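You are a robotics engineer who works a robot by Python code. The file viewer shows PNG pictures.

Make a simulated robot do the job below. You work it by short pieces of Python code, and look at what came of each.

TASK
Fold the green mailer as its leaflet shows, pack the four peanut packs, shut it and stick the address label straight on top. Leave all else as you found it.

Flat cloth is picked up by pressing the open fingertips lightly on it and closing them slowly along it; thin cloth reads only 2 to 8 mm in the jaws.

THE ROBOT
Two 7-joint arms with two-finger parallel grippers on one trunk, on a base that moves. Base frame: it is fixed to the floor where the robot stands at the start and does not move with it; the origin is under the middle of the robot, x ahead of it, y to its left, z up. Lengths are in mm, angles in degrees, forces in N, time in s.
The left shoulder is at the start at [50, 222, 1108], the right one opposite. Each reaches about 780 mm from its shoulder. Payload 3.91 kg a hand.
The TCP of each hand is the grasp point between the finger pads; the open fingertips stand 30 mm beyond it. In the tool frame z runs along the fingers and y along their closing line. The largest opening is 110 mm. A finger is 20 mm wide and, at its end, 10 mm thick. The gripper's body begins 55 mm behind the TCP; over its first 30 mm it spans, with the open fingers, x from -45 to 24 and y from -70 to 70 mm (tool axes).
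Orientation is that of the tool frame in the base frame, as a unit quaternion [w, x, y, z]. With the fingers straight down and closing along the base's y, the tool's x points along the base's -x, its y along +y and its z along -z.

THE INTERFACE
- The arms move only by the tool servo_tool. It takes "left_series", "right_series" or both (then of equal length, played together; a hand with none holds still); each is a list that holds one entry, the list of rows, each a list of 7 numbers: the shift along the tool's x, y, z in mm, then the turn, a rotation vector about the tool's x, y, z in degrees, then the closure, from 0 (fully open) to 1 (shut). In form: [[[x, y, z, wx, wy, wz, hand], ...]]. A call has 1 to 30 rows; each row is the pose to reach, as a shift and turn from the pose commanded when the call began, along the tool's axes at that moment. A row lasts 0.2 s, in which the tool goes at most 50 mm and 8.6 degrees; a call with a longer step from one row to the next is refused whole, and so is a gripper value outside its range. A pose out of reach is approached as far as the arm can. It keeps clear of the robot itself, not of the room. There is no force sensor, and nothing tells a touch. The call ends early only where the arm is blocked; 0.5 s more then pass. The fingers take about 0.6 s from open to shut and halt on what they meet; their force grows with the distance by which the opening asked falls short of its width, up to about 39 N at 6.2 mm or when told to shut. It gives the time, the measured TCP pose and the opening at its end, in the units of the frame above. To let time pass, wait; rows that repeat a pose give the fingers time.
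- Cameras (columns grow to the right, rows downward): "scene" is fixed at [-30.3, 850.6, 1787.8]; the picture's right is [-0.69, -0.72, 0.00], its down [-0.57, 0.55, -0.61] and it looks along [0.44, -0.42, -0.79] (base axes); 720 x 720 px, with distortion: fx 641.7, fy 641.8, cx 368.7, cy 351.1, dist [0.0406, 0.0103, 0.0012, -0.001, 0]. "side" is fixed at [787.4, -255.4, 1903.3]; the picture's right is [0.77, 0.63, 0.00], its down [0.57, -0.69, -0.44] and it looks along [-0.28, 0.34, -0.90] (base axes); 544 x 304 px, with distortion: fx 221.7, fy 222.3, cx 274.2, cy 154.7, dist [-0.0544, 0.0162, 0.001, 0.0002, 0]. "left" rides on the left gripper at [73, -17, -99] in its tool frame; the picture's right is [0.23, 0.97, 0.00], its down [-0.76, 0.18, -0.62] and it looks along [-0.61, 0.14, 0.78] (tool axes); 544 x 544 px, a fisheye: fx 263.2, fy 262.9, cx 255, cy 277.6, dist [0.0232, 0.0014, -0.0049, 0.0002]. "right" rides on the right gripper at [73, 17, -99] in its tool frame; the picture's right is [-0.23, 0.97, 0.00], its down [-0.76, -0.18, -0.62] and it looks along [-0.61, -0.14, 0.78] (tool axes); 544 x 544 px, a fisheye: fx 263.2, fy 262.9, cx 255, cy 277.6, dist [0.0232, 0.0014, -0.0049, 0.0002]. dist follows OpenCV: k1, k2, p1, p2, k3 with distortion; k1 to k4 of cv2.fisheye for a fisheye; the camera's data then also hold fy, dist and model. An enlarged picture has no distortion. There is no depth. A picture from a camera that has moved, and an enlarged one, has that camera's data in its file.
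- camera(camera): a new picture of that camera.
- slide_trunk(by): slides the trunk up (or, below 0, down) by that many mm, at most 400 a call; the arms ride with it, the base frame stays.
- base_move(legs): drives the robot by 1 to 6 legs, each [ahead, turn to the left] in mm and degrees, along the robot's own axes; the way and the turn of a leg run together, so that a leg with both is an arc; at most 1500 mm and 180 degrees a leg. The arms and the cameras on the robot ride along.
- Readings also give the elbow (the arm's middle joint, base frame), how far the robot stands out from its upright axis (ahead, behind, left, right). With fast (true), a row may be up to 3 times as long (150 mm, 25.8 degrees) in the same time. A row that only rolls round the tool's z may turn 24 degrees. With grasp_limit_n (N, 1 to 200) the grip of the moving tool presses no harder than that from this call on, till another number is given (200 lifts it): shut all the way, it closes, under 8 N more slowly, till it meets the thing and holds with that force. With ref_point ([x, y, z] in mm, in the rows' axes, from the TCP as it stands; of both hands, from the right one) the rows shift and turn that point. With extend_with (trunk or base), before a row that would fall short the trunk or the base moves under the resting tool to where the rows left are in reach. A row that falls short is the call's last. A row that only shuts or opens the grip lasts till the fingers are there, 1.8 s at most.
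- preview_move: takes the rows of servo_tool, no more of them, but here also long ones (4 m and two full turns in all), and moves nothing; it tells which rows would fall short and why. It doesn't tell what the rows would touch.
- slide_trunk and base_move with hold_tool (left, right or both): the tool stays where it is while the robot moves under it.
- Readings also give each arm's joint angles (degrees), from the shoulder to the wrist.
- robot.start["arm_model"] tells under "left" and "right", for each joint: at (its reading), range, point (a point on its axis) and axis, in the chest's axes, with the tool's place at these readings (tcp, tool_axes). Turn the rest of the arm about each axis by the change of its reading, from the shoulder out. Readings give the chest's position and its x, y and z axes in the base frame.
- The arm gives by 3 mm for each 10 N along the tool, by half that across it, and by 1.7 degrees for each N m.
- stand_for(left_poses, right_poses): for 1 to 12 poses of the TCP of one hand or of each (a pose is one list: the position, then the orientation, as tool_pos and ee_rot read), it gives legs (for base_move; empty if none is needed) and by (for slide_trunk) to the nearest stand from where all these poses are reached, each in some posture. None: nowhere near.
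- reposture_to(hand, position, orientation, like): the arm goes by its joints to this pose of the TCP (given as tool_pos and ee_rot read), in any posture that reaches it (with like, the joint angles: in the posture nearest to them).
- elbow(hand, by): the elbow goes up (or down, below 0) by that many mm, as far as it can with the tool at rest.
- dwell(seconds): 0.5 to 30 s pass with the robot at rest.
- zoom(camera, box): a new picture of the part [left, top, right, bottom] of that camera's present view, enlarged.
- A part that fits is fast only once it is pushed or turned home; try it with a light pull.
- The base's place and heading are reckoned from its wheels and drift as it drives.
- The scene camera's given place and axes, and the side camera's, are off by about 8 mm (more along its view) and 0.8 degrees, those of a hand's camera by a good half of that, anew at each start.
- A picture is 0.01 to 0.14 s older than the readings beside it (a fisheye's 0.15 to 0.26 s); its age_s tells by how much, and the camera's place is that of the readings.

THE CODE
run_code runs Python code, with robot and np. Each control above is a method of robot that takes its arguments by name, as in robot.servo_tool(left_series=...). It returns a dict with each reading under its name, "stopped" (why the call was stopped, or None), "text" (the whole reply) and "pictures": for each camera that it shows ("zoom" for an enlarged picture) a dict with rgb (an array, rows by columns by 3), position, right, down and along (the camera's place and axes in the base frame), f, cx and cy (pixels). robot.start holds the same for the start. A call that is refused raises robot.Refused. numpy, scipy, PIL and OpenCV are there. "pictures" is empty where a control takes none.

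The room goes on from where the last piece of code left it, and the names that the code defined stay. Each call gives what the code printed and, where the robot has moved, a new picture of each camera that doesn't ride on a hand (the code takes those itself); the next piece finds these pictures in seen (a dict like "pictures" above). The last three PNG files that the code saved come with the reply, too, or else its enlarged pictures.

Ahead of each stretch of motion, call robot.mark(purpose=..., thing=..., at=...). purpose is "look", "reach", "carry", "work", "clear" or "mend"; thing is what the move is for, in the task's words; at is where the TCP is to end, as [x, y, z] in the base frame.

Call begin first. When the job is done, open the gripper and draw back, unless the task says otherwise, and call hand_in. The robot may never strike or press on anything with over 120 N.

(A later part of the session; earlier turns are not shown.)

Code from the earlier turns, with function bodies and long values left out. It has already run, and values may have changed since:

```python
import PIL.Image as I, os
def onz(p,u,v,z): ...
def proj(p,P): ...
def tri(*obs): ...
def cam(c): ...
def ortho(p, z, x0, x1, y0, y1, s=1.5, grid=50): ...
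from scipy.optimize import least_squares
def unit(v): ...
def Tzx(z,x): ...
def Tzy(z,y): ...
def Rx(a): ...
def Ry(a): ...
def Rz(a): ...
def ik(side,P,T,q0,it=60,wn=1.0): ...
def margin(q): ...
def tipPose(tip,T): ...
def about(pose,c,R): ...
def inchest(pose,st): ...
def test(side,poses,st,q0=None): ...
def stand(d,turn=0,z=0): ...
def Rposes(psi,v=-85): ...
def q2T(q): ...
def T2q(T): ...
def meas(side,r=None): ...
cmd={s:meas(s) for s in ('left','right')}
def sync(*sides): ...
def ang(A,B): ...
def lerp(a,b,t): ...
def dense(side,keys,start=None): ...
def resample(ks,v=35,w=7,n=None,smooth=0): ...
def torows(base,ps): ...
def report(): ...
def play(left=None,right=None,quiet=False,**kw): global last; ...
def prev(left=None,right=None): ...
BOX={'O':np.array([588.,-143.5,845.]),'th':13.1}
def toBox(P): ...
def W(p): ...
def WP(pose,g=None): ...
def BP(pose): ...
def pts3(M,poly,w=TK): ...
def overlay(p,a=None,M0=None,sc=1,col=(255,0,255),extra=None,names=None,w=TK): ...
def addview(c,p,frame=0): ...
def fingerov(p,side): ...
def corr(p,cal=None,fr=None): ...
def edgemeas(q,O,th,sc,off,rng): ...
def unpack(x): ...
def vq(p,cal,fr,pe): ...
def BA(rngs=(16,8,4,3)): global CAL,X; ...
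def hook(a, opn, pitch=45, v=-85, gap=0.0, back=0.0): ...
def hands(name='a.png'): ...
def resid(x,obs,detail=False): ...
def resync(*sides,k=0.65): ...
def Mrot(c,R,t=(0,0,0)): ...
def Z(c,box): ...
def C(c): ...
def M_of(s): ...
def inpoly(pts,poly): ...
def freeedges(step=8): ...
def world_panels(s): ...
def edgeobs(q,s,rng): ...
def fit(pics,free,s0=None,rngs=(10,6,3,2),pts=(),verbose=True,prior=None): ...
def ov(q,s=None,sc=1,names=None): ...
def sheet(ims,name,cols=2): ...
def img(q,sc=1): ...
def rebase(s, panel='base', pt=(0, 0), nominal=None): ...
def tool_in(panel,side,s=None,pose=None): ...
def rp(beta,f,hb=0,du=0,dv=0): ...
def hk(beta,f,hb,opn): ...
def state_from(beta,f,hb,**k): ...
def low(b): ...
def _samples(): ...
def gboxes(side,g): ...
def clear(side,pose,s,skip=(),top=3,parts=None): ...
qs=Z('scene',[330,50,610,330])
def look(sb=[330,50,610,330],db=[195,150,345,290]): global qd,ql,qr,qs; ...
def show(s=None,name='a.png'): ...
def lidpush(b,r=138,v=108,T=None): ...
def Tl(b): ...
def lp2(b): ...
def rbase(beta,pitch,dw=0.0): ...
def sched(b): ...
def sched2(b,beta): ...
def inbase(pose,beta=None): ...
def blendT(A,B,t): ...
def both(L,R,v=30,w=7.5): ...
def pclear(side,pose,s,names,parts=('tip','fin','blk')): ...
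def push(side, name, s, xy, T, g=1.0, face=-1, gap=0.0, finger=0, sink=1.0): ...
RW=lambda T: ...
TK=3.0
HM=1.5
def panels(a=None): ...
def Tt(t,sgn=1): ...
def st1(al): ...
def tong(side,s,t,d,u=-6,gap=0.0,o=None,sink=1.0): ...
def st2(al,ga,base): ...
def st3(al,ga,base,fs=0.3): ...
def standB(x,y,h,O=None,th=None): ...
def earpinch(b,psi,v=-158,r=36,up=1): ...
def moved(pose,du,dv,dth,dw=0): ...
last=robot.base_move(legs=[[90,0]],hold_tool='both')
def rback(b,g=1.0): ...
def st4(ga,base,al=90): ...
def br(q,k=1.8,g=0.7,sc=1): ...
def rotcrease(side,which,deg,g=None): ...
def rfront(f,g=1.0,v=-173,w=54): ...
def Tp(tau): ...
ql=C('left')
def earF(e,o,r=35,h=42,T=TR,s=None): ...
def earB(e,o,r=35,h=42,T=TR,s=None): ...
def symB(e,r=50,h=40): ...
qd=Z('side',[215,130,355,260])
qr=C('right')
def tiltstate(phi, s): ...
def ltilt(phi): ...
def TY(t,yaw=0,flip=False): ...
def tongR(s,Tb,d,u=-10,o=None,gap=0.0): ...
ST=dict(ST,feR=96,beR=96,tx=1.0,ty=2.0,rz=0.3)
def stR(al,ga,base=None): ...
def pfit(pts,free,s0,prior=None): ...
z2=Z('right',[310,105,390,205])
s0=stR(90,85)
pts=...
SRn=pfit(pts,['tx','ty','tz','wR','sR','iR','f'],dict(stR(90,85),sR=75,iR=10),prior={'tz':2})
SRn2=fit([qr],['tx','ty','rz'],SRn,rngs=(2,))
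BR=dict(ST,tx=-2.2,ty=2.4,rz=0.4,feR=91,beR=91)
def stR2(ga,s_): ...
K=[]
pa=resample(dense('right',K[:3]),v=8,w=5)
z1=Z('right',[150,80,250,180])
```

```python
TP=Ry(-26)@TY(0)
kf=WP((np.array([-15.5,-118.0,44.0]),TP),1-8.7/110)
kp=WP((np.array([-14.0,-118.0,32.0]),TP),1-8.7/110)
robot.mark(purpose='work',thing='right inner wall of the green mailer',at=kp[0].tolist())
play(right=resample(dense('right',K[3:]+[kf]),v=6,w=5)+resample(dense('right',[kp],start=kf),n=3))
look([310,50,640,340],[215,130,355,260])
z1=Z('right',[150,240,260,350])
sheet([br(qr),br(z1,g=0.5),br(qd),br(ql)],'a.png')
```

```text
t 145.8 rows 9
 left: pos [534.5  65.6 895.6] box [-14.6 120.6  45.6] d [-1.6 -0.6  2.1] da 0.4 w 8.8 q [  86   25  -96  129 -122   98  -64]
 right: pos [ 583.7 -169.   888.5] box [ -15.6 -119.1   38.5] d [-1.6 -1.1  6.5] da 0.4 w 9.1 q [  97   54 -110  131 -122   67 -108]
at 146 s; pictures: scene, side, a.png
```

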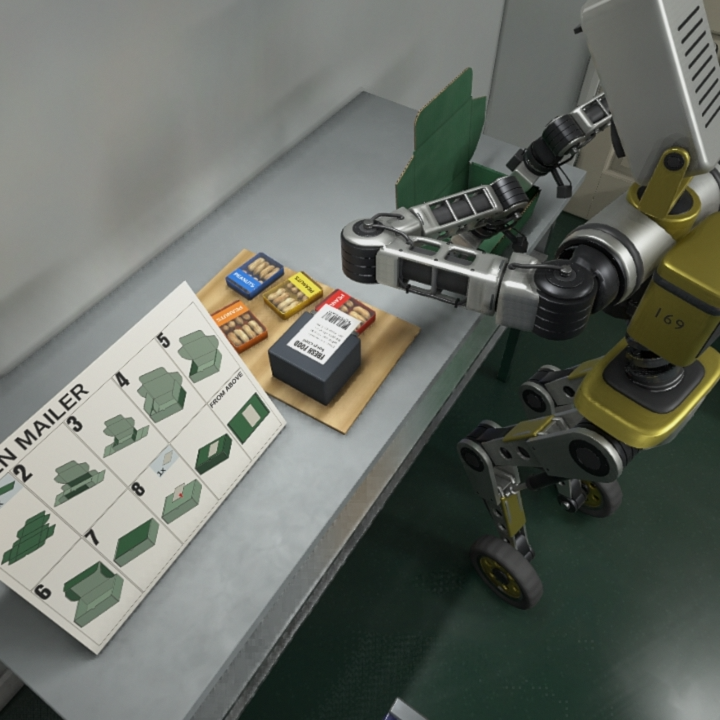

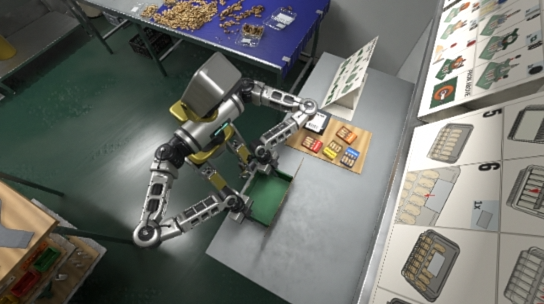

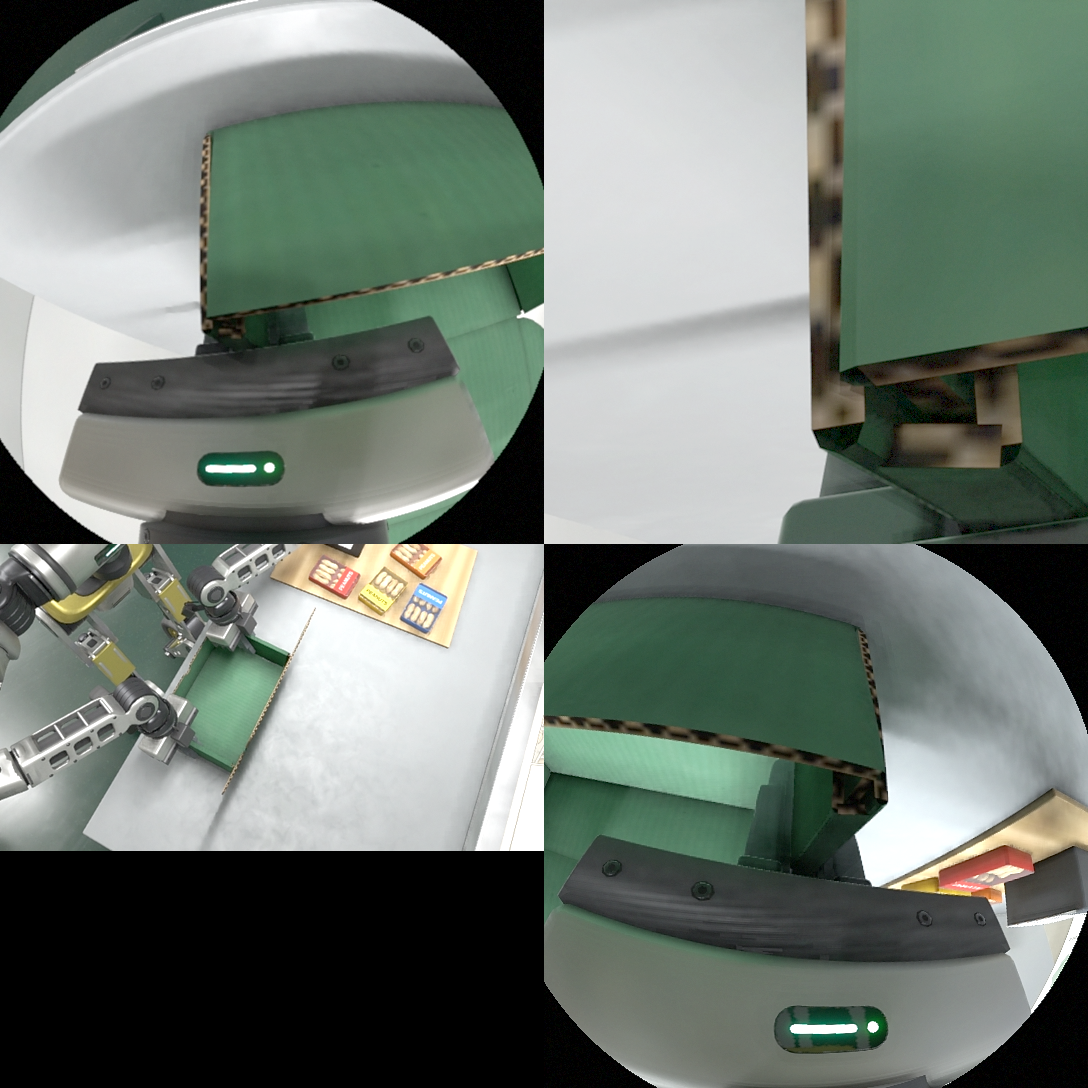

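```python
k4=WP((np.array([-13.5,-118.6,28.0]),TP),1.0); k5=WP((np.array([-13.0,-118.6,20.0]),TP),1.0)
robot.mark(purpose='work',thing='top of the right wall of the green mailer',at=k5[0].tolist())
play(right=resample(dense('right',[k4,k5]),n=4),grasp_limit_n=14)
z0=Z('right',[150,260,260,370])
k6=WP((np.array([-15.0,-118.8,34.0]),TP),1-12/110); k7=WP((np.array([-17.0,-118.8,47.0]),TP),1-22/110)
robot.mark(purpose='clear',thing='right wall of the green mailer',at=k7[0].tolist())
play(right=resample(dense('right',[k6,k7]),n=4),grasp_limit_n=200)
z1=Z('right',[150,200,270,320]); qr=C('right')
print(proj(C('scene'),W([42,-115,3])),proj(C('scene'),W([-42,-115,3])))
z2=Z('scene',[455,175,515,225])
sheet([br(z0,g=0.5),br(z1,g=0.5),br(qr),br(z2,sc=0.75)],'a.png')
```

```text
t 146.8 rows 4
 left: pos [534.3  65.6 895.6] box [-14.8 120.7  45.6] d [-1.8 -0.5  2.1] da 0.4 w 8.8 q [  86   25  -96  129 -122   98  -64]
 right: pos [ 583.3 -167.8  887.8] box [ -15.7 -117.8   37.8] d [-2.7  0.8 17.8] da 0.5 w 9.6 q [  99   54 -113  130 -122   65 -107]
t 148.2 rows 4
 left: pos [535.6  65.4 895.8] box [-13.5 120.2  45.8] d [-0.5 -1.   2.3] da 0.2 w 8.8 q [  86   25  -96  129 -122   98  -64]
 right: pos [ 580.5 -169.2  896. ] box [ -18.8 -118.6   46. ] d [-1.8  0.2 -1. ] da 0.3 w 22.2 q [ 100   55 -112  132 -120   66 -107]
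[[481.9 197. ]] [[515.4 210.6]]
at 148 s; pictures: scene, side, a.png
```

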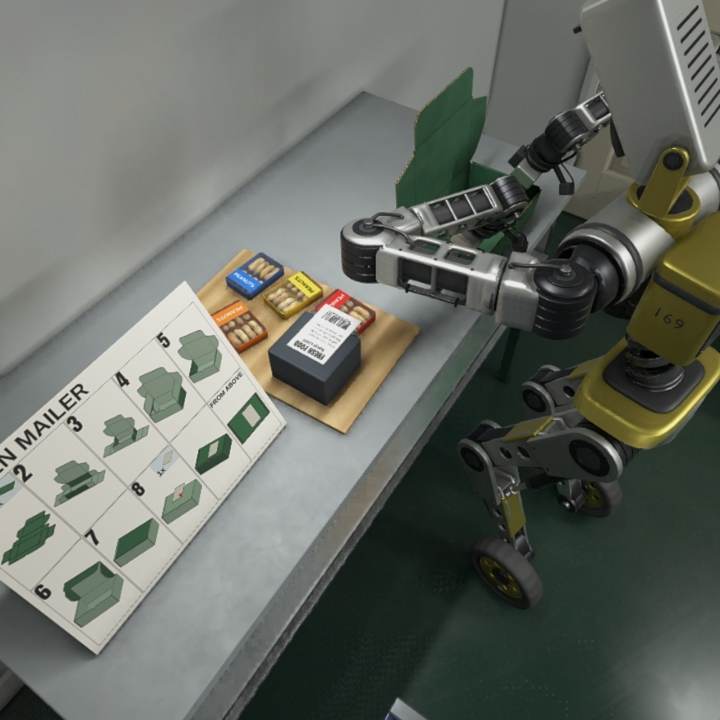

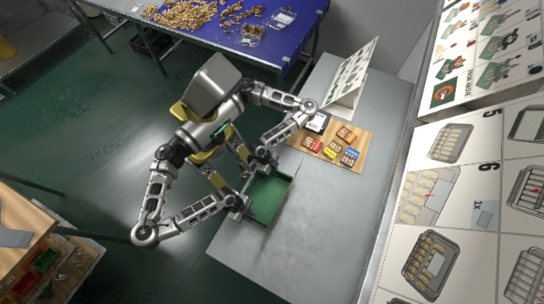

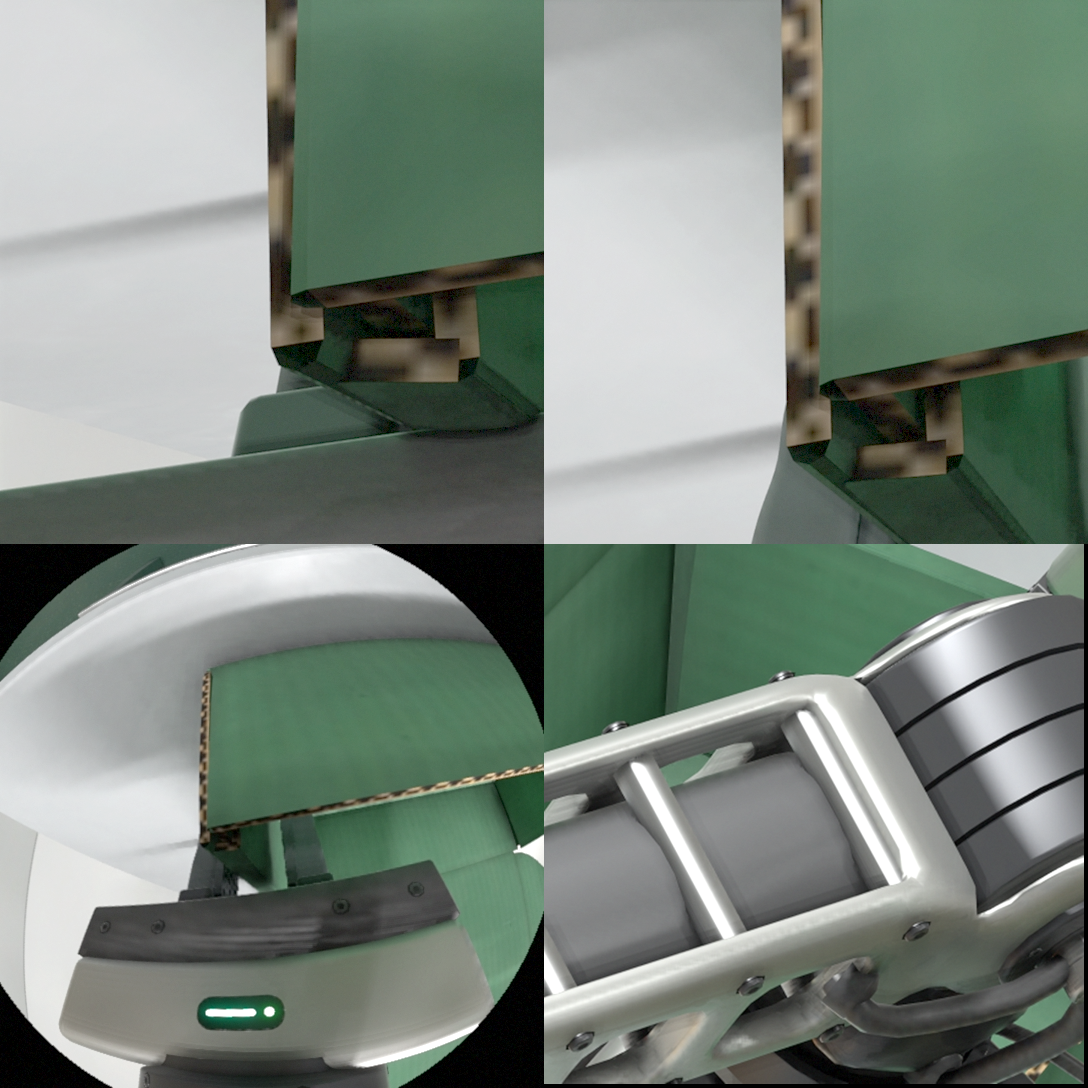

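```python
za=Z('scene',[0,270,300,660]); zs=Z('scene',[200,230,430,440]); zd=Z('side',[290,100,380,180])
sheet([img(za),img(zs)],'a.png'); img(zd,2).save('b.png')
```

```text
at 148 s; pictures: a.png, b.png
```

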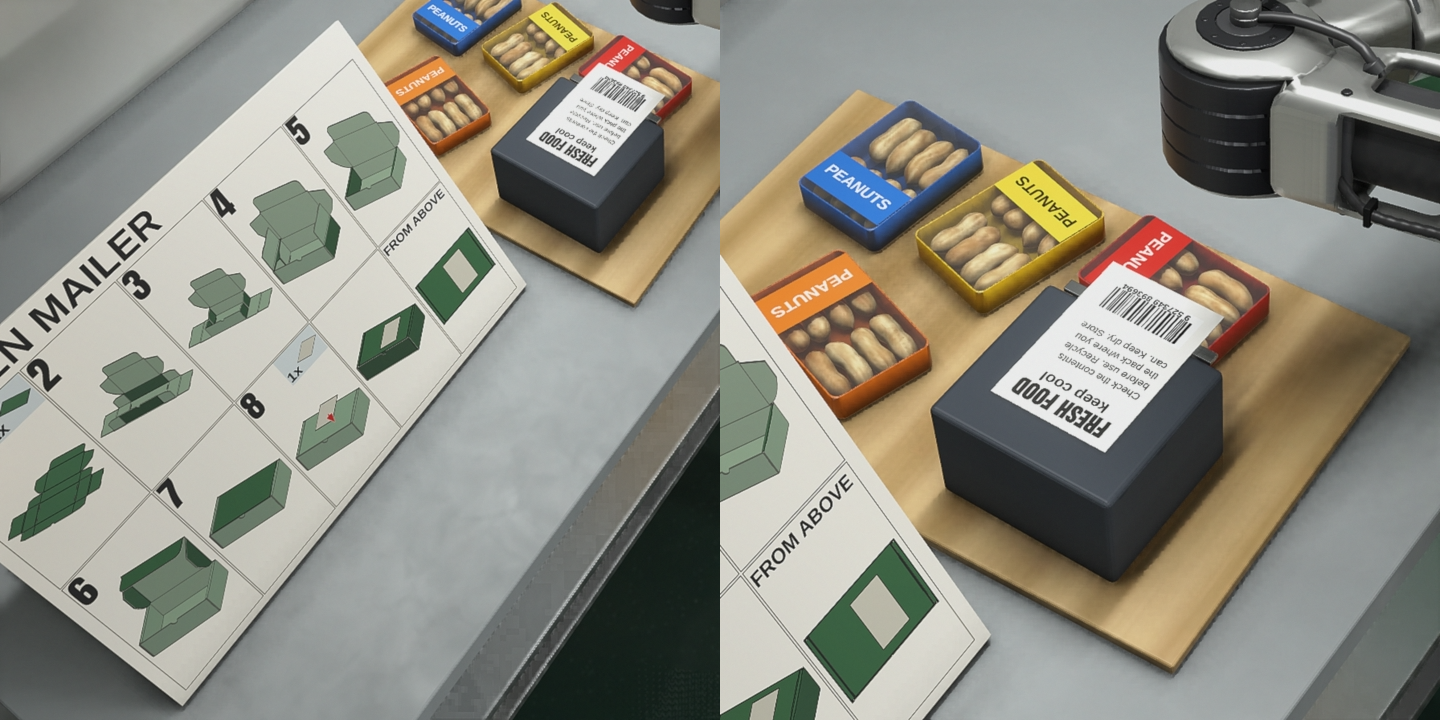

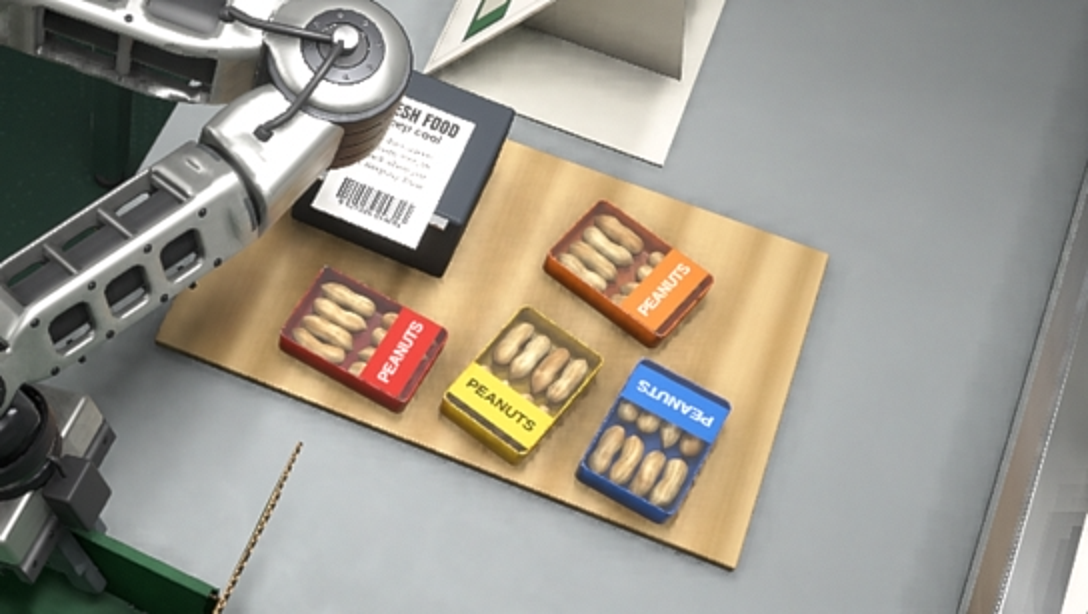

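```python
zs=Z('scene',[210,235,385,365]); zd=Z('side',[308,120,358,172])
a=ortho(zs,880,510,840,260,550,s=2.4); b=ortho(zd,880,510,840,260,550,s=2.4)
sheet([a,b],'a.png'); I.blend(a,b,0.5).save('b.png')
```

```text
at 148 s; pictures: a.png, b.png
```

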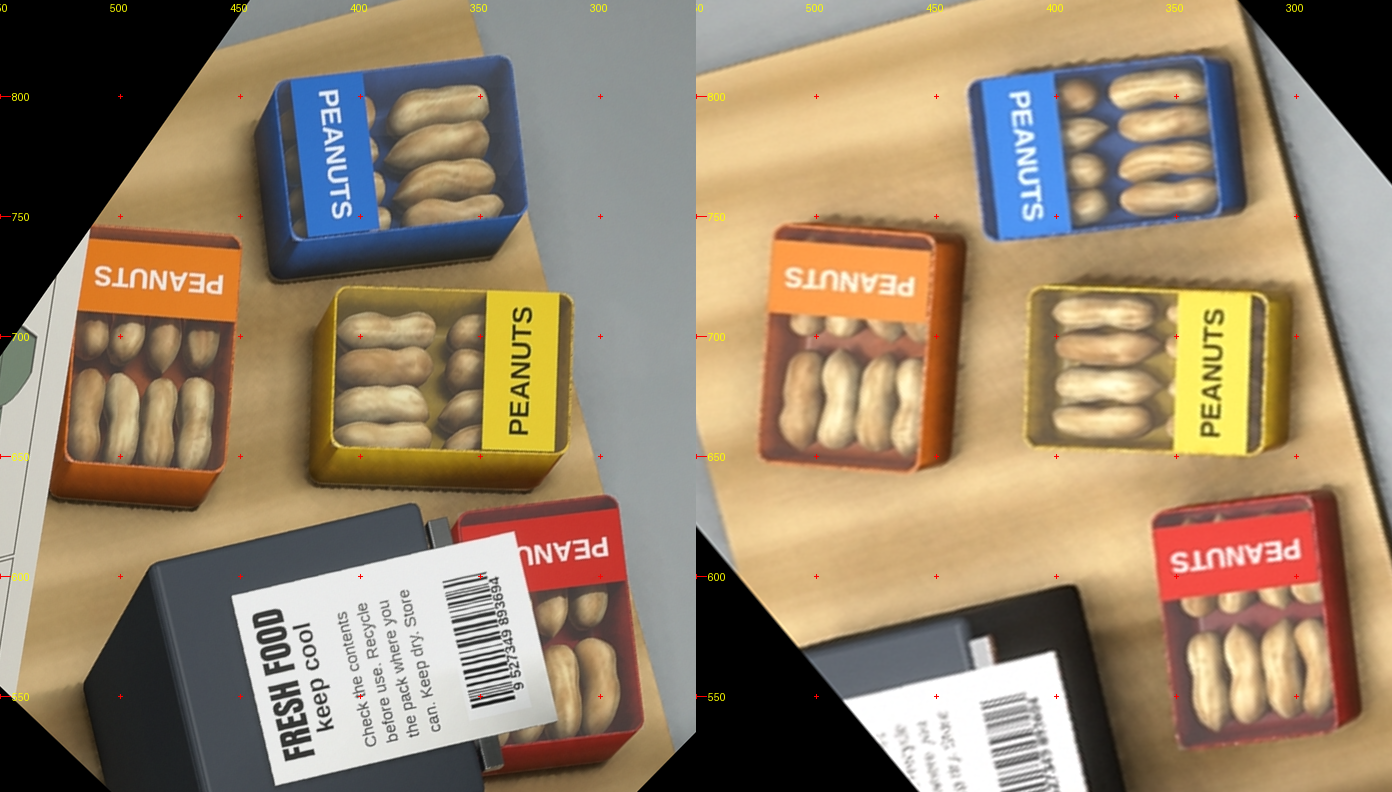

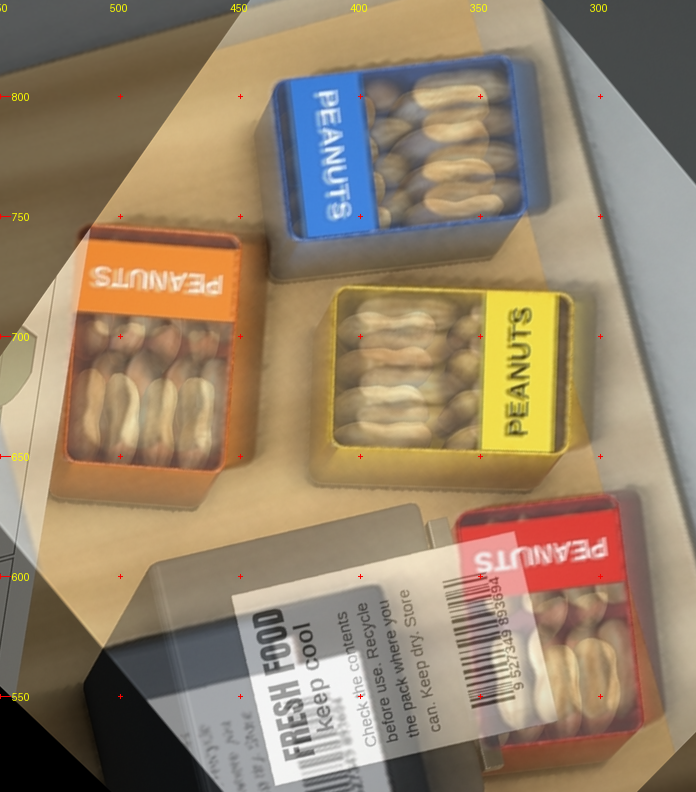

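```python
z1=Z('scene',[325,412,365,442]); z2=Z('side',[340,158,356,174]); z3=Z('scene',[270,290,320,325]); z4=Z('side',[322,150,340,168])
sheet([img(z1),img(z2),img(z3),img(z4)],'a.png')
sc_=C('scene'); sd_=C('side')
print('leaflet top right',tri((sc_,187,282),(sd_,377,37)))
print('leaflet bottom right',tri((sc_,286,426),(sd_,322,104)))
```

```text
leaflet top right (array([ 538.8,  663.5, 1268.9]), [57.8, 57.8])
leaflet bottom right (array([467.8, 566.6, 879. ]), [8.8, 8.8])
at 148 s; pictures: a.png
```

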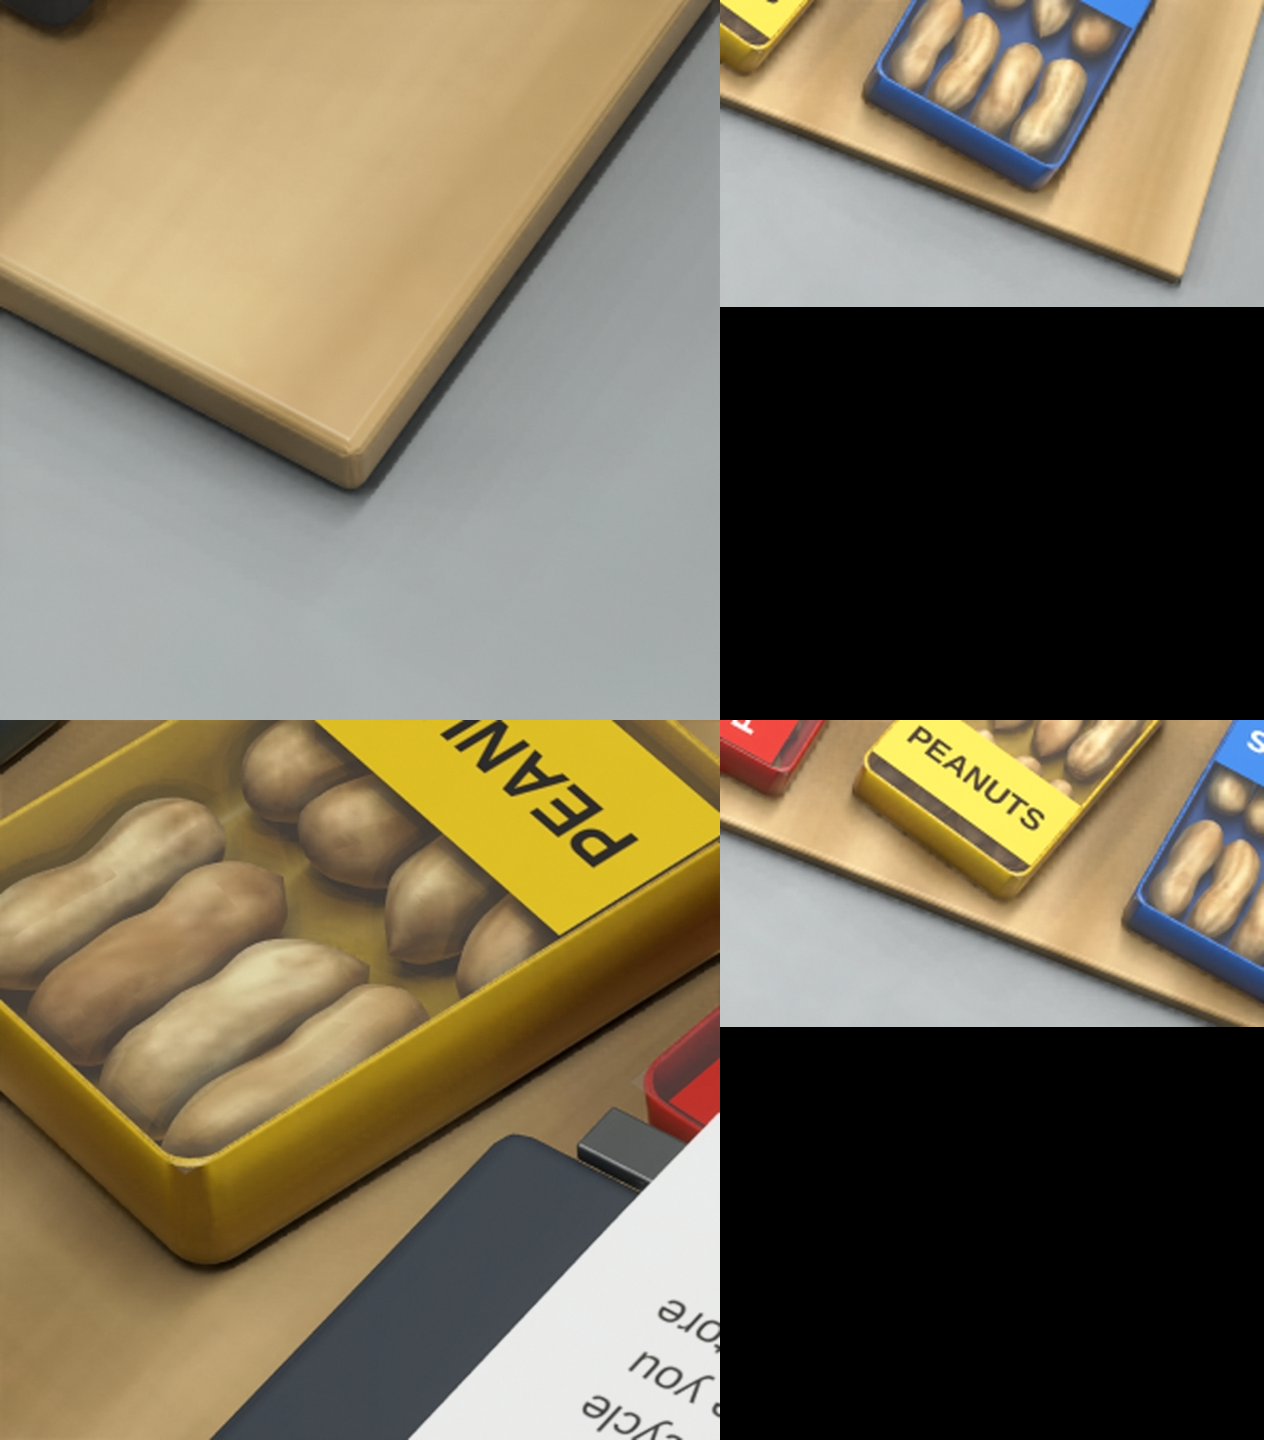

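```python
def height(q,bot,top,z0):
    P=onz(q,*bot,z0); hs=np.arange(0,100,0.1); uv=proj(q,np.array([P+[0,0,h] for h in hs])); e=np.linalg.norm(uv-np.array(top),axis=1); i=e.argmin(); return P.round(1),hs[i],e[i].round(1)
print('board',height(z1,(350,489),(350,447),850))
print('pack',height(z3,(205,1265-720),(187,1168-720),856))
# leaflet edge: bottom corner on the table, top from the scene ray
print(onz(sc_,286,426,852), [onz(sc_,187,282,z).round() for z in (1000,1050,1100,1150)])
print([proj(sd_,onz(sc_,187,282,z)).round() for z in (1000,1050,1100,1150)])
img(Z('side',[305,20,400,125]),1.5).save('a.png')
```

```text
board (array([394.1, 493.4, 850. ]), np.float64(8.6), np.float64(2.1))
pack (array([657.6, 408.5, 856. ]), np.float64(19.5), np.float64(3.3))
[474.5 553.6 852. ] [array([ 730.,  542., 1000.]), array([ 681.,  561., 1050.]), array([ 633.,  581., 1100.]), array([ 584.,  601., 1150.])]
[array([[366., 119.]]), array([[363., 105.]]), array([[359.,  90.]]), array([[356.,  75.]])]
at 148 s; pictures: a.png
```

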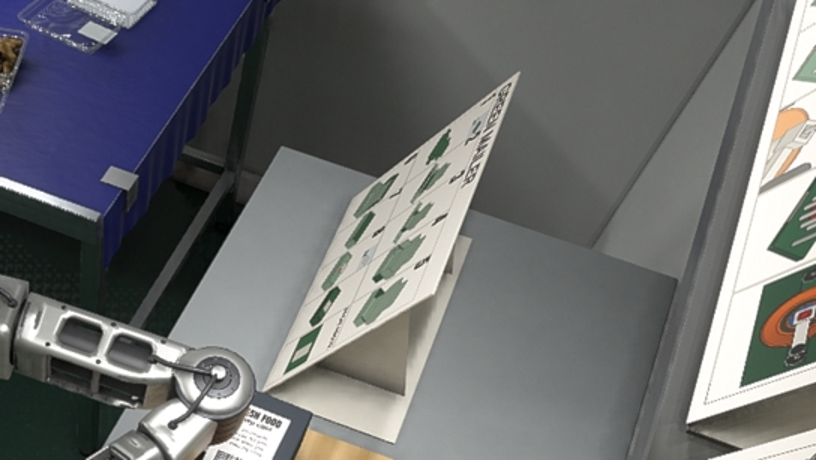

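```python
look([310,50,640,340],[215,130,355,260])
ST=dict(ST,wL=90,sL=90,iL=90,wR=90,sR=90,iR=90,feR=90,beR=90,tz=0,rx=0,ry=0)
S1=fit([qs,qd],['tx','ty','rz','f','b','lid'],dict(ST,tx=0,ty=0),rngs=(4,3,2))
ST=rebase(S1); print(BOX)
def flappose(side,s,x=80,z=45,ang_=41,back=0):
    sg=1 if side=='left' else -1; c,sn=np.cos(np.radians(ang_)),np.sin(np.radians(ang_))
    T=Tzx([-c,-sg*sn,0],[sn,-sg*c,0]); P=np.array([154.6+x,sg*(112.7+z),HM])-(30+back)*T[:,2]
    M=world_panels(s)['fl'+('L' if sg>0 else 'R')][0]
    return M[:3,:3]@P+M[:3,3],M[:3,:3]@T
sts=[('pre',dict(ST),50),('S0',dict(ST),0),('f45',dict(ST,b=88,flL=45,flR=45),0),('f92',dict(ST,b=90,lid=5,flL=92,flR=92),0),('l20',dict(ST,b=90,lid=20,flL=92,flR=92),0),('l38',dict(ST,b=90,lid=38,flL=92,flR=92),0)]
for bx in (180,100):
    print('base',bx)
    for side in ('left','right'):
        test(side,[(n,BP(flappose(side,s,back=bk))) for n,s,bk in sts],standB(bx,1,0),last[side+'_joint angles'])
s=sts[-1][1]
for side in ('left','right'): print(clear(side,(*flappose(side,s),0.97),s,top=5,skip=('flL','flR')))
print(clear('left',(*flappose('left',s),0.97),dict(s,tuck=80),top=3,skip=('flL','flR')))
```

```text
n [95, 37] tx=1.4(0.4) ty=-1.2(0.4) rz=0.3(0.1) f=84.4(0.3) b=85.0(0.5) lid=0.2(0.6)
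{'O': array([575.6, -50.2, 850. ]), 'th': np.float64(12.398996653954853)}
base 180
  l pre        err   0.0  0.0 m  38.4 [ 89  60 -69 103 -61  77 -30] wr [426 298 104] el [216 470   5]
  l S0         err   0.0  0.0 m  39.2 [ 87  57 -74 105 -65  69 -28] wr [431 266  66] el [229 460  -3]
  l f45        err   0.0  0.0 m   9.3 [  98   56  -81  135 -105   70   51] wr [300 180  71] el [231 457  28]
  l f92        err   0.0  0.0 m  13.7 [ 126   16 -107  130 -105   90  127] wr [245  24  49] el [289 284 167]
  l l20        err   0.0  0.0 m   7.5 [ 127    1 -115  136 -114   99  148] wr [195  13 -13] el [293 211 172]
  l l38        err   0.2  0.0 m   0.0 [ 120  -19 -126  135 -120  115  170] wr [ 157    5 -102] el [295 111 128]
  r pre        err   0.0  0.0 m  13.5 [103  38 -95  48 -42 102 -82] wr [ 574 -355  103] el [ 292 -388   55]
  r S0         err   0.0  0.0 m  21.4 [ 98  40 -92  60 -45  94 -78] wr [ 564 -323   66] el [ 288 -399   34]
  r f45        err   0.0  0.0 m  34.6 [ 95  66 -82 109 -74  62 -14] wr [ 405 -301   71] el [ 190 -485   15]
  r f92        err   0.0  0.0 m   6.3 [  99   58  -88  138 -123   78   74] wr [ 291 -183   49] el [ 224 -463   30]
  r l20        err  38.7  5.9 m   0.0 [  81   64  -85  144 -154   78   81] wr [ 268 -201  -15] el [ 197 -481  -21]
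  r l38        err 153.0 43.6 m   0.0 [  89   64 -125  144 -164   89  107] wr [ 235 -218 -118] el [ 193 -483  -13]
base 100
  l pre        err   0.0  0.0 m  35.5 [ 93  48 -75  80 -60  80 -40] wr [506 298 104] el [264 429  17]
  l S0         err   0.0  0.0 m  42.3 [ 90  45 -78  82 -62  73 -39] wr [511 266  66] el [274 419   6]
  l f45        err   0.0  0.0 m  26.9 [  98   50  -85  117 -104   65   40] wr [380 180  71] el [255 437  30]
  l f92        err   0.0  0.0 m  27.4 [ 118   19 -107  116 -113   88  113] wr [325  24  49] el [307 301 130]
  l l20        err   0.0  0.0 m  19.2 [ 119   10 -116  125 -127   95  131] wr [275  13 -13] el [314 259 134]
  l l38        err   0.0  0.0 m   4.5 [ 114   -4 -129  125 -139  110  150] wr [ 237    5 -102] el [326 183 107]
  r pre        err  39.4  2.7 m   5.9 [101  22 -91  19 -47 109 -91] wr [ 611 -347  107] el [ 329 -314   53]
  r S0         err  20.4  1.2 m   8.7 [ 96  19 -86  19 -52 106 -91] wr [ 622 -320   69] el [ 336 -301   32]
  r f45        err   0.0  0.0 m  50.3 [ 94  53 -82  88 -72  65 -24] wr [ 485 -301   71] el [ 243 -449   15]
  r f92        err   0.0  0.0 m  23.9 [  98   52  -89  120 -123   71   64] wr [ 371 -183   49] el [ 248 -443   28]
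  r l20        err   0.0  0.0 m  11.3 [  80   58  -82  133 -151   68   74] wr [ 320 -194  -13] el [ 221 -465  -28]
  r l38        err  72.9 24.8 m   0.0 [  26   53  -45  140 -164   63   66] wr [ 270 -200  -92] el [ 147 -452 -164]
[(11.1, 'body', 'front'), (13.0, 'body', 'feL'), (16.7, 'body', 'wL'), (20.8, 'body', 'iL'), (20.8, 'body', 'sL')]
[(11.1, 'body', 'front'), (13.0, 'body', 'feR'), (16.7, 'body', 'wR'), (20.8, 'body', 'iR'), (20.8, 'body', 'sR')]
[(11.1, 'body', 'front'), (12.7, 'body', 'tuck'), (13.0, 'body', 'feL')]
at 148 s; pictures: 530_zoom.png, 531_zoom.png
```

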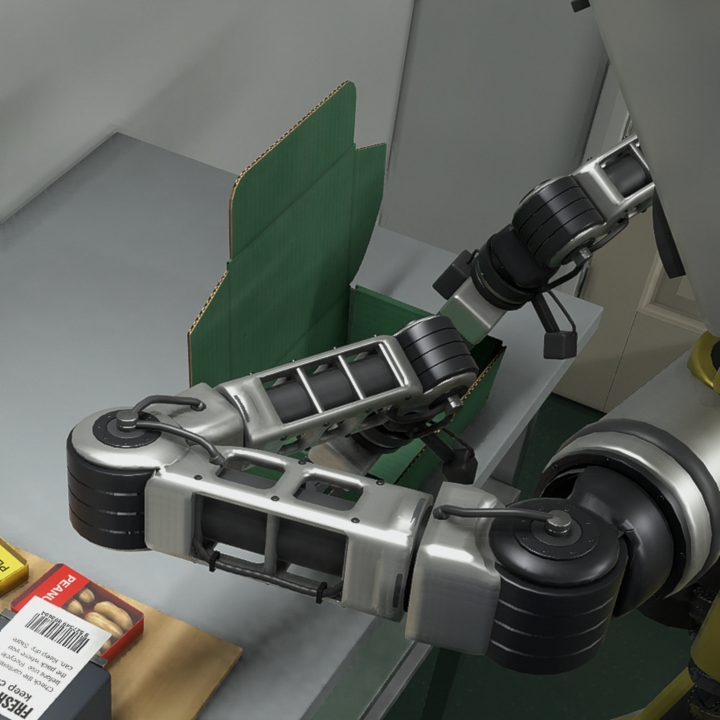

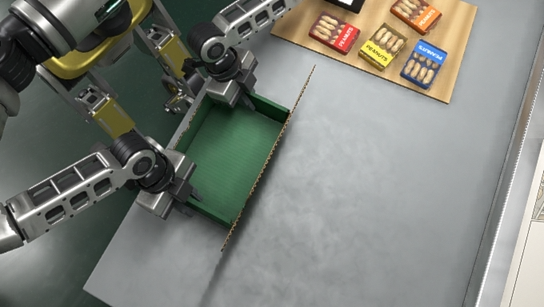

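```python
def flappose(side,s,x=None,z=45,ang_=None,back=0):
    sg=1 if side=='left' else -1
    if ang_ is None: ang_=41 if side=='left' else 15
    if x is None: x=80 if side=='left' else 88
    c,sn=np.cos(np.radians(ang_)),np.sin(np.radians(ang_)); fl=1 if side=='left' else -1
    T=Tzx([-c,-sg*sn,0],[fl*sn,-fl*sg*c,0]); P=np.array([154.6+x,sg*(112.7+z),HM])-(30+back)*T[:,2]
    M=world_panels(s)['fl'+('L' if sg>0 else 'R')][0]
    return M[:3,:3]@P+M[:3,3],M[:3,:3]@T
Tv=Tzx([0,0,-1],[-1,0,0])
Ttk=Tzx([0,np.sin(np.radians(35)),-np.cos(np.radians(35))],[0,np.cos(np.radians(35)),np.sin(np.radians(35))])
Ttk2=Tzx([0,np.sin(np.radians(35)),-np.cos(np.radians(35))],[-1,0,0])
for O,th in [((635,-30,850),0),((660,-20,850),0)]:
    print('box',O,th); st_=standB(180,1,0,O=np.array(O,float),th=th)
    test('left',[('place',(np.array([24,-42,37.]),Tv))]+[(n,BP(flappose('left',s,back=bk))) for n,s,bk in sts]+[('stop',(np.array([105,40,70.]),Ry(-10)@Tv))],st_,last['left_joint angles'])
    test('right',[(n,BP(flappose('right',s,back=bk))) for n,s,bk in sts]+[('tk0',tipPose([-45,40,245],Ttk2)),('tk100',tipPose([-55,40,165],Ttk2)),('tkin',tipPose([-75,40,90],Ttk2))],st_,last['right_joint angles'])
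for n,s,bk in sts: print(n,clear('right',(*flappose('right',s,back=bk),0.97),s,top=3,skip=('flL','flR')))
```

```text
box (635, -30, 850) 0
  l place      err   0.0  0.0 m  18.9 [  91   -4  -98   62  -86   84 -114] wr [479 -73 -29] el [345 181   1]
  l pre        err   0.0  0.0 m  27.0 [ 99  38 -85  60 -50  88 -61] wr [560 304 104] el [292 392  41]
  l S0         err   0.0  0.0 m  33.5 [ 95  38 -85  66 -53  82 -59] wr [557 271  66] el [297 388  22]
  l f45        err   0.0  0.0 m  33.8 [ 97  53 -85 110 -91  60  16] wr [411 215  71] el [245 447  25]
  l f92        err   0.0  0.0 m  21.1 [ 112   31 -102  123 -121   83   98] wr [324  75  49] el [298 359  95]
  l l20        err   0.0  0.0 m  10.3 [ 111   27 -112  134 -143   91  116] wr [272  75 -13] el [308 343  90]
  l l38        err   0.0  0.0 m   1.9 [ 111   11 -134  136 -162  106  141] wr [ 234   75 -102] el [330 263  95]
  l stop       err  55.0 42.1 m   0.0 [  54  -18  -16   70 -164  113  172] wr [509  16   5] el [ 289  123 -148]
  r pre        err   0.3 67.9 m   0.0 [  98   27  -66   50  -86  113 -172] wr [ 569 -259  168] el [ 320 -339   46]
  r S0         err   0.2 64.2 m   0.0 [  91   29  -65   59  -87  109 -172] wr [ 565 -246  120] el [ 319 -351   14]
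  r f45        err   0.0  4.0 m   0.0 [ 100   43  -81   90  -82   92 -172] wr [ 474 -216  123] el [ 277 -411   42]
  r f92        err   0.0  0.0 m  30.0 [ 113   39  -97  106  -90   85 -111] wr [ 407 -140  111] el [ 274 -396   92]
  r l20        err   0.0  0.0 m  18.8 [ 111   45  -99  125 -109   81  -96] wr [ 336 -140   68] el [ 260 -419   78]
  r l38        err   0.0  0.0 m   3.1 [ 105   46 -106  141 -141   86  -77] wr [ 269 -140   -5] el [ 264 -423   50]
  r tk0        err   0.0  0.0 m  39.6 [ 105   33  -77   99  -62   75 -109] wr [ 410 -117  169] el [ 301 -366   72]
  r tk100      err   0.0  0.0 m  35.9 [  95   36  -78  108  -72   69 -107] wr [ 400 -117   89] el [ 301 -381   25]
  r tkin       err   0.0  0.0 m  28.6 [  85   38  -81  115  -83   63 -105] wr [ 380 -117   14] el [ 295 -391  -20]
box (660, -20, 850) 0
  l place      err   0.0  0.0 m  18.0 [  90   -5  -97   56  -86   84 -120] wr [504 -63 -29] el [345 176  -2]
  l pre        err   0.0  0.0 m  22.8 [100  33 -86  47 -50  92 -67] wr [585 314 104] el [307 366  44]
  l S0         err   0.0  0.0 m  29.8 [ 95  33 -86  54 -51  85 -64] wr [582 281  66] el [310 367  25]
  l f45        err   0.0  0.0 m  40.0 [ 97  51 -85 104 -89  59  10] wr [436 225  71] el [250 442  25]
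  l f92        err   0.0  0.0 m  25.3 [ 109   33 -101  119 -122   81   93] wr [349  85  49] el [297 367  83]
  l l20        err   0.0  0.0 m  13.8 [ 107   31 -110  130 -146   87  110] wr [297  85 -13] el [304 361  73]
  l l38        err   1.8  0.6 m   0.0 [ 113   14 -136  133 -164  100  140] wr [ 259   85 -102] el [325 280 101]
  l stop       err  48.2 38.8 m   0.0 [  59  -17  -15   60 -164  108  172] wr [538  24   4] el [ 304  131 -128]
  r pre        err   0.4 75.4 m   0.0 [ 102   19  -71   35  -85  111 -172] wr [ 594 -249  168] el [ 330 -302   64]
  r S0         err   0.3 70.0 m   0.0 [  94   23  -68   47  -87  107 -172] wr [ 590 -236  120] el [ 330 -321   28]
  r f45        err   0.0  6.8 m   0.0 [  99   38  -80   83  -84   92 -172] wr [ 499 -206  123] el [ 293 -390   42]
  r f92        err   0.0  0.0 m  30.8 [ 112   36  -97  100  -90   84 -114] wr [ 432 -130  111] el [ 287 -379   92]
  r l20        err   0.0  0.0 m  24.9 [ 110   41  -99  119 -109   80  -98] wr [ 361 -130   68] el [ 272 -405   79]
  r l38        err   0.0  0.0 m   8.9 [ 104   43 -106  135 -140   84  -79] wr [ 294 -130   -5] el [ 274 -412   51]
  r tk0        err   0.0  0.0 m  38.6 [ 105   29  -77   92  -62   76 -113] wr [ 435 -107  169] el [ 310 -349   72]
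  r tk100      err   0.0  0.0 m  42.7 [  94   32  -79  101  -72   70 -111] wr [ 425 -107   89] el [ 311 -364   24]
  r tkin       err   0.0  0.0 m  35.2 [  85   35  -81  109  -82   64 -108] wr [ 405 -107   14] el [ 305 -376  -21]
pre [(46.8, 'tip+', 'lid'), (46.8, 'tip-', 'lid'), (48.2, 'body', 'tuck')]
S0 [(27.4, 'body', 'tuck'), (33.9, 'tip+', 'lid'), (33.9, 'tip-', 'lid')]
f45 [(25.8, 'body', 'tuck'), (33.9, 'tip+', 'lid'), (33.9, 'tip-', 'lid')]
f92 [(19.7, 'body', 'tuck'), (33.3, 'body', 'lid'), (33.5, 'tip+', 'lid')]
l20 [(19.7, 'body', 'tuck'), (33.3, 'body', 'lid'), (33.5, 'tip+', 'lid')]
l38 [(19.7, 'body', 'tuck'), (31.2, 'tip-', 'sR'), (31.2, 'tip-', 'wR')]
at 148 s; pictures: none, as the robot has not moved
```

```python
def flappose(side,s,x=None,z=45,ang_=None,back=0):
    sg=1 if side=='left' else -1
    if ang_ is None: ang_=41 if side=='left' else 29
    if x is None: x=80 if side=='left' else 86
    c,sn=np.cos(np.radians(ang_)),np.sin(np.radians(ang_))
    T=Tzx([-c,-sg*sn,0],[sn,-sg*c,0]); P=np.array([154.6+x,sg*(112.7+z),HM])-(30+back)*T[:,2]
    M=world_panels(s)['fl'+('L' if sg>0 else 'R')][0]
    return M[:3,:3]@P+M[:3,3],M[:3,:3]@T
PL=[BP(flappose('left',s,back=bk)) for n,s,bk in sts]; PR=[BP(flappose('right',s,back=bk)) for n,s,bk in sts]
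for n,s,bk in sts: print(n,clear('right',(*flappose('right',s,back=bk),0.97),s,top=2,skip=('flL','flR')))
def score(side,poses,st_):
    q=last[side+'_joint angles']; ms=[]
    for ps in poses:
        P,T=inchest(ps,st_); q,e,a,pts=ik(side,P,T,q,it=40); ms.append(margin(q)-e-a)
    return ms
res=[]
for ox in (630,660,690):
  for oy in (-70,-30,10):
    for th in (-8,0,8):
      for dz in (0,):
        st_=standB(180,1,0,O=np.array([ox,oy,850.-dz]),th=th)
        a=score('left',PL,st_); b=score('right',PR,st_); res.append((round(min(a+b),1),ox,oy,th,dz,np.round(a).astype(int).tolist(),np.round(b).astype(int).tolist()))
for r in sorted(res,reverse=True)[:8]: print(r)
```

```text
pre [(59.0, 'tip+', 'lid'), (59.0, 'tip-', 'lid')]
S0 [(26.2, 'cam', 'tuck'), (34.8, 'tip+', 'lid')]
f45 [(23.8, 'cam', 'tuck'), (34.8, 'tip+', 'lid')]
f92 [(19.2, 'cam', 'tuck'), (34.4, 'tip-', 'lid')]
l20 [(19.2, 'cam', 'tuck'), (34.4, 'tip-', 'lid')]
l38 [(19.2, 'cam', 'tuck'), (28.4, 'tip+', 'sR')]
(np.float64(-3.4), 660, -30, 0, 0, [22, 30, 40, 26, 15, -1], [14, 22, 44, 31, 14, -3])
(np.float64(-5.2), 630, 10, 0, 0, [22, 30, 33, 16, 5, -5], [21, 27, 41, 27, 12, 3])
(np.float64(-8.9), 630, 10, 8, 0, [28, 36, 25, 15, 5, 2], [13, 21, 45, 29, 13, -9])
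(np.float64(-9.0), 630, -30, 0, 0, [25, 33, 33, 20, 9, 2], [18, 25, 42, 24, 8, -9])
(np.float64(-10.5), 660, 10, 0, 0, [18, 27, 40, 23, 11, -10], [17, 24, 45, 33, 18, 5])
(np.float64(-15.9), 690, 10, 0, 0, [7, 21, 48, 29, 15, -16], [3, 18, 44, 37, 24, 4])
(np.float64(-16.1), 630, -30, -8, 0, [16, 25, 41, 22, 10, -16], [24, 29, 34, 22, 7, -4])
(np.float64(-17.9), 630, 10, -8, 0, [13, 22, 42, 18, 6, -18], [27, 32, 34, 25, 12, 4])
at 148 s; pictures: none, as the robot has not moved
```

```python
sts[-1]=('l35',dict(ST,b=90,lid=35,flL=92,flR=92),0)
PL=[BP(flappose('left',s,back=bk,ang_=39)) for n,s,bk in sts]; PR=[BP(flappose('right',s,back=bk,ang_=27)) for n,s,bk in sts]
res=[]
for ox in (640,670):
  for oy in (-40,-15):
    for th in (-4,2):
      for dz in (-100,-50,0,70):
        st_=standB(180,1,0,O=np.array([ox,oy,850.-dz]),th=th)
        a=score('left',PL,st_); b=score('right',PR,st_); res.append((round(float(min(a+b)),1),ox,oy,th,dz,np.round(a).astype(int).tolist(),np.round(b).astype(int).tolist()))
for r in sorted(res,reverse=True)[:12]: print(r)
print([r for r in sorted(res,reverse=True) if r[4]==0][:3])
```

```text
(3.9, 670, -40, 2, 0, [23, 31, 42, 31, 19, 6], [4, 16, 41, 35, 18, 6])
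(3.5, 640, -15, -4, -100, [4, 16, 45, 30, 14, 3], [8, 16, 33, 27, 19, 5])
(3.1, 640, -15, 2, 0, [24, 32, 34, 22, 10, 5], [16, 23, 42, 29, 13, 3])
(2.8, 640, -15, 2, -50, [19, 28, 38, 25, 11, 4], [9, 18, 38, 32, 15, 3])
(2.5, 640, -15, -4, -50, [13, 22, 44, 26, 11, 2], [15, 22, 37, 30, 14, 3])
(2.4, 640, -40, -4, -100, [7, 18, 47, 33, 16, 6], [6, 15, 31, 27, 17, 2])
(1.7, 670, -15, 2, 0, [21, 29, 42, 28, 16, 2], [8, 18, 42, 36, 19, 8])
(1.3, 640, -40, 2, 0, [26, 34, 34, 24, 13, 10], [14, 21, 41, 28, 11, 1])
(1.0, 640, -40, 2, -50, [21, 30, 38, 27, 14, 7], [7, 16, 36, 32, 14, 1])
(0.4, 640, -40, -4, -50, [15, 24, 44, 28, 14, 6], [13, 20, 36, 29, 13, 0])
(-0.7, 640, -40, -4, 0, [20, 28, 41, 25, 13, -1], [19, 25, 41, 26, 10, 1])
(-4.1, 670, -40, -4, 0, [14, 23, 49, 32, 19, -4], [16, 23, 41, 33, 16, 7])
[(3.9, 670, -40, 2, 0, [23, 31, 42, 31, 19, 6], [4, 16, 41, 35, 18, 6]), (3.1, 640, -15, 2, 0, [24, 32, 34, 22, 10, 5], [16, 23, 42, 29, 13, 3]), (1.7, 670, -15, 2, 0, [21, 29, 42, 28, 16, 2], [8, 18, 42, 36, 19, 8])]
at 148 s; pictures: none, as the robot has not moved
```

```python
import copy
BOX_now=copy.deepcopy(BOX)
def flapseq(base,aL=39,aR=28,lidend=35):
    S=[dict(base,flL=f,flR=f,b=b,lid=l) for f,b,l in [(0,85,0),(15,85.5,0),(30,86.5,0),(45,87.5,0),(60,88.5,0),(75,89.5,1),(92,90,4),(92,90,14),(92,90,25),(92,90,lidend)]]
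    return S,[(*flappose('left',s,ang_=aL),1.0) for s in S],[(*flappose('right',s,ang_=aR),1.0) for s in S]
for O,th in [((652,-30,850),2),((665,-35,850),2)]:
    BOX['O']=np.array(O,float); BOX['th']=th
    S,Lk,Rk=flapseq(ST)
    for side,K in (('left',Lk),('right',Rk)):
        pre_=(*flappose(side,S[0],back=55,ang_=39 if side=='left' else 28),0.7)
        up=(cmd[side][0]+[0,0,110],cmd[side][1],0.7)
        path=resample(dense(side,[up,pre_]),n=8)+K
        print(O,side,end=' '); prev(**{side:path})
BOX.update(copy.deepcopy(BOX_now))
```

```text
(652, -30, 850) left 18 rows: every row is in reach
(652, -30, 850) right 18 rows: right hand would fall short: row 15, 16, 17, 18 (row 15: joint 7 at its end (1 is at the shoulder); short by 7.0 mm and 122.0 degrees; another posture of the arm reaches the last pose; with extend_with the robot looks for a place from which the rows are in reach)
(665, -35, 850) left 18 rows: every row is in reach
(665, -35, 850) right 18 rows: right hand would fall short: row 15, 16, 17, 18 (row 15: joint 7 at its end (1 is at the shoulder); short by 8.0 mm and 124.0 degrees; another posture of the arm reaches the last pose; with extend_with the robot looks for a place from which the rows are in reach)
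at 148 s; pictures: scene, side
```

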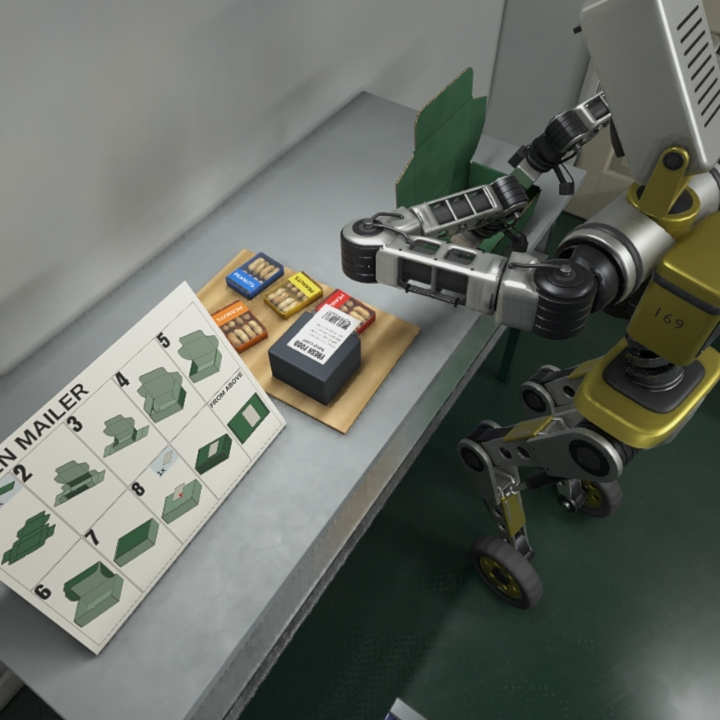

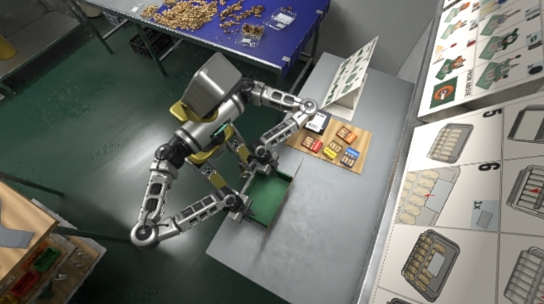

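```python
def unwrap(rows):
    out=[]; pv=np.zeros(3)
    for r in rows:
        w=np.array(r[3:6],float); n=np.linalg.norm(w)
        if n>1e-6:
            alt=w/n*(n-360)
            if np.linalg.norm(alt-pv)<np.linalg.norm(w-pv): w=alt
        pv=w; out.append([*r[:3],*[float(x) for x in w],r[6]])
    return out
def prev(left=None,right=None):
    ps={k:list(v) for k,v in (('left',left),('right',right)) if v}
    n=max(len(v) for v in ps.values())
    for k in ps:
        ps[k]+= [ps[k][-1]]*(n-len(ps[k]))
        if n>30: ps[k]=[ps[k][int(round(j))] for j in np.linspace(n/30-1,n-1,30)]
    r=robot.preview_move(**{k+'_series':[unwrap(torows(cmd[k],v))] for k,v in ps.items()}); print(n,'rows:',r['text']); return r
for O,th in [((652,-30,850),2),((665,-35,850),2)]:
    BOX['O']=np.array(O,float); BOX['th']=th
    S,Lk,Rk=flapseq(ST); P={}
    for side,K in (('left',Lk),('right',Rk)):
        pre_=(*flappose(side,S[0],back=55,ang_=39 if side=='left' else 28),0.7)
        up=(cmd[side][0]+[0,0,110],cmd[side][1],0.7)
        P[side]=resample(dense(side,[up,pre_]),n=8)+K
    print(O,end=' '); prev(**P)
BOX.update(copy.deepcopy(BOX_now))
```

```text
(652, -30, 850) 18 rows: every row is in reach
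(665, -35, 850) 18 rows: every row is in reach
at 148 s; pictures: scene, side
```

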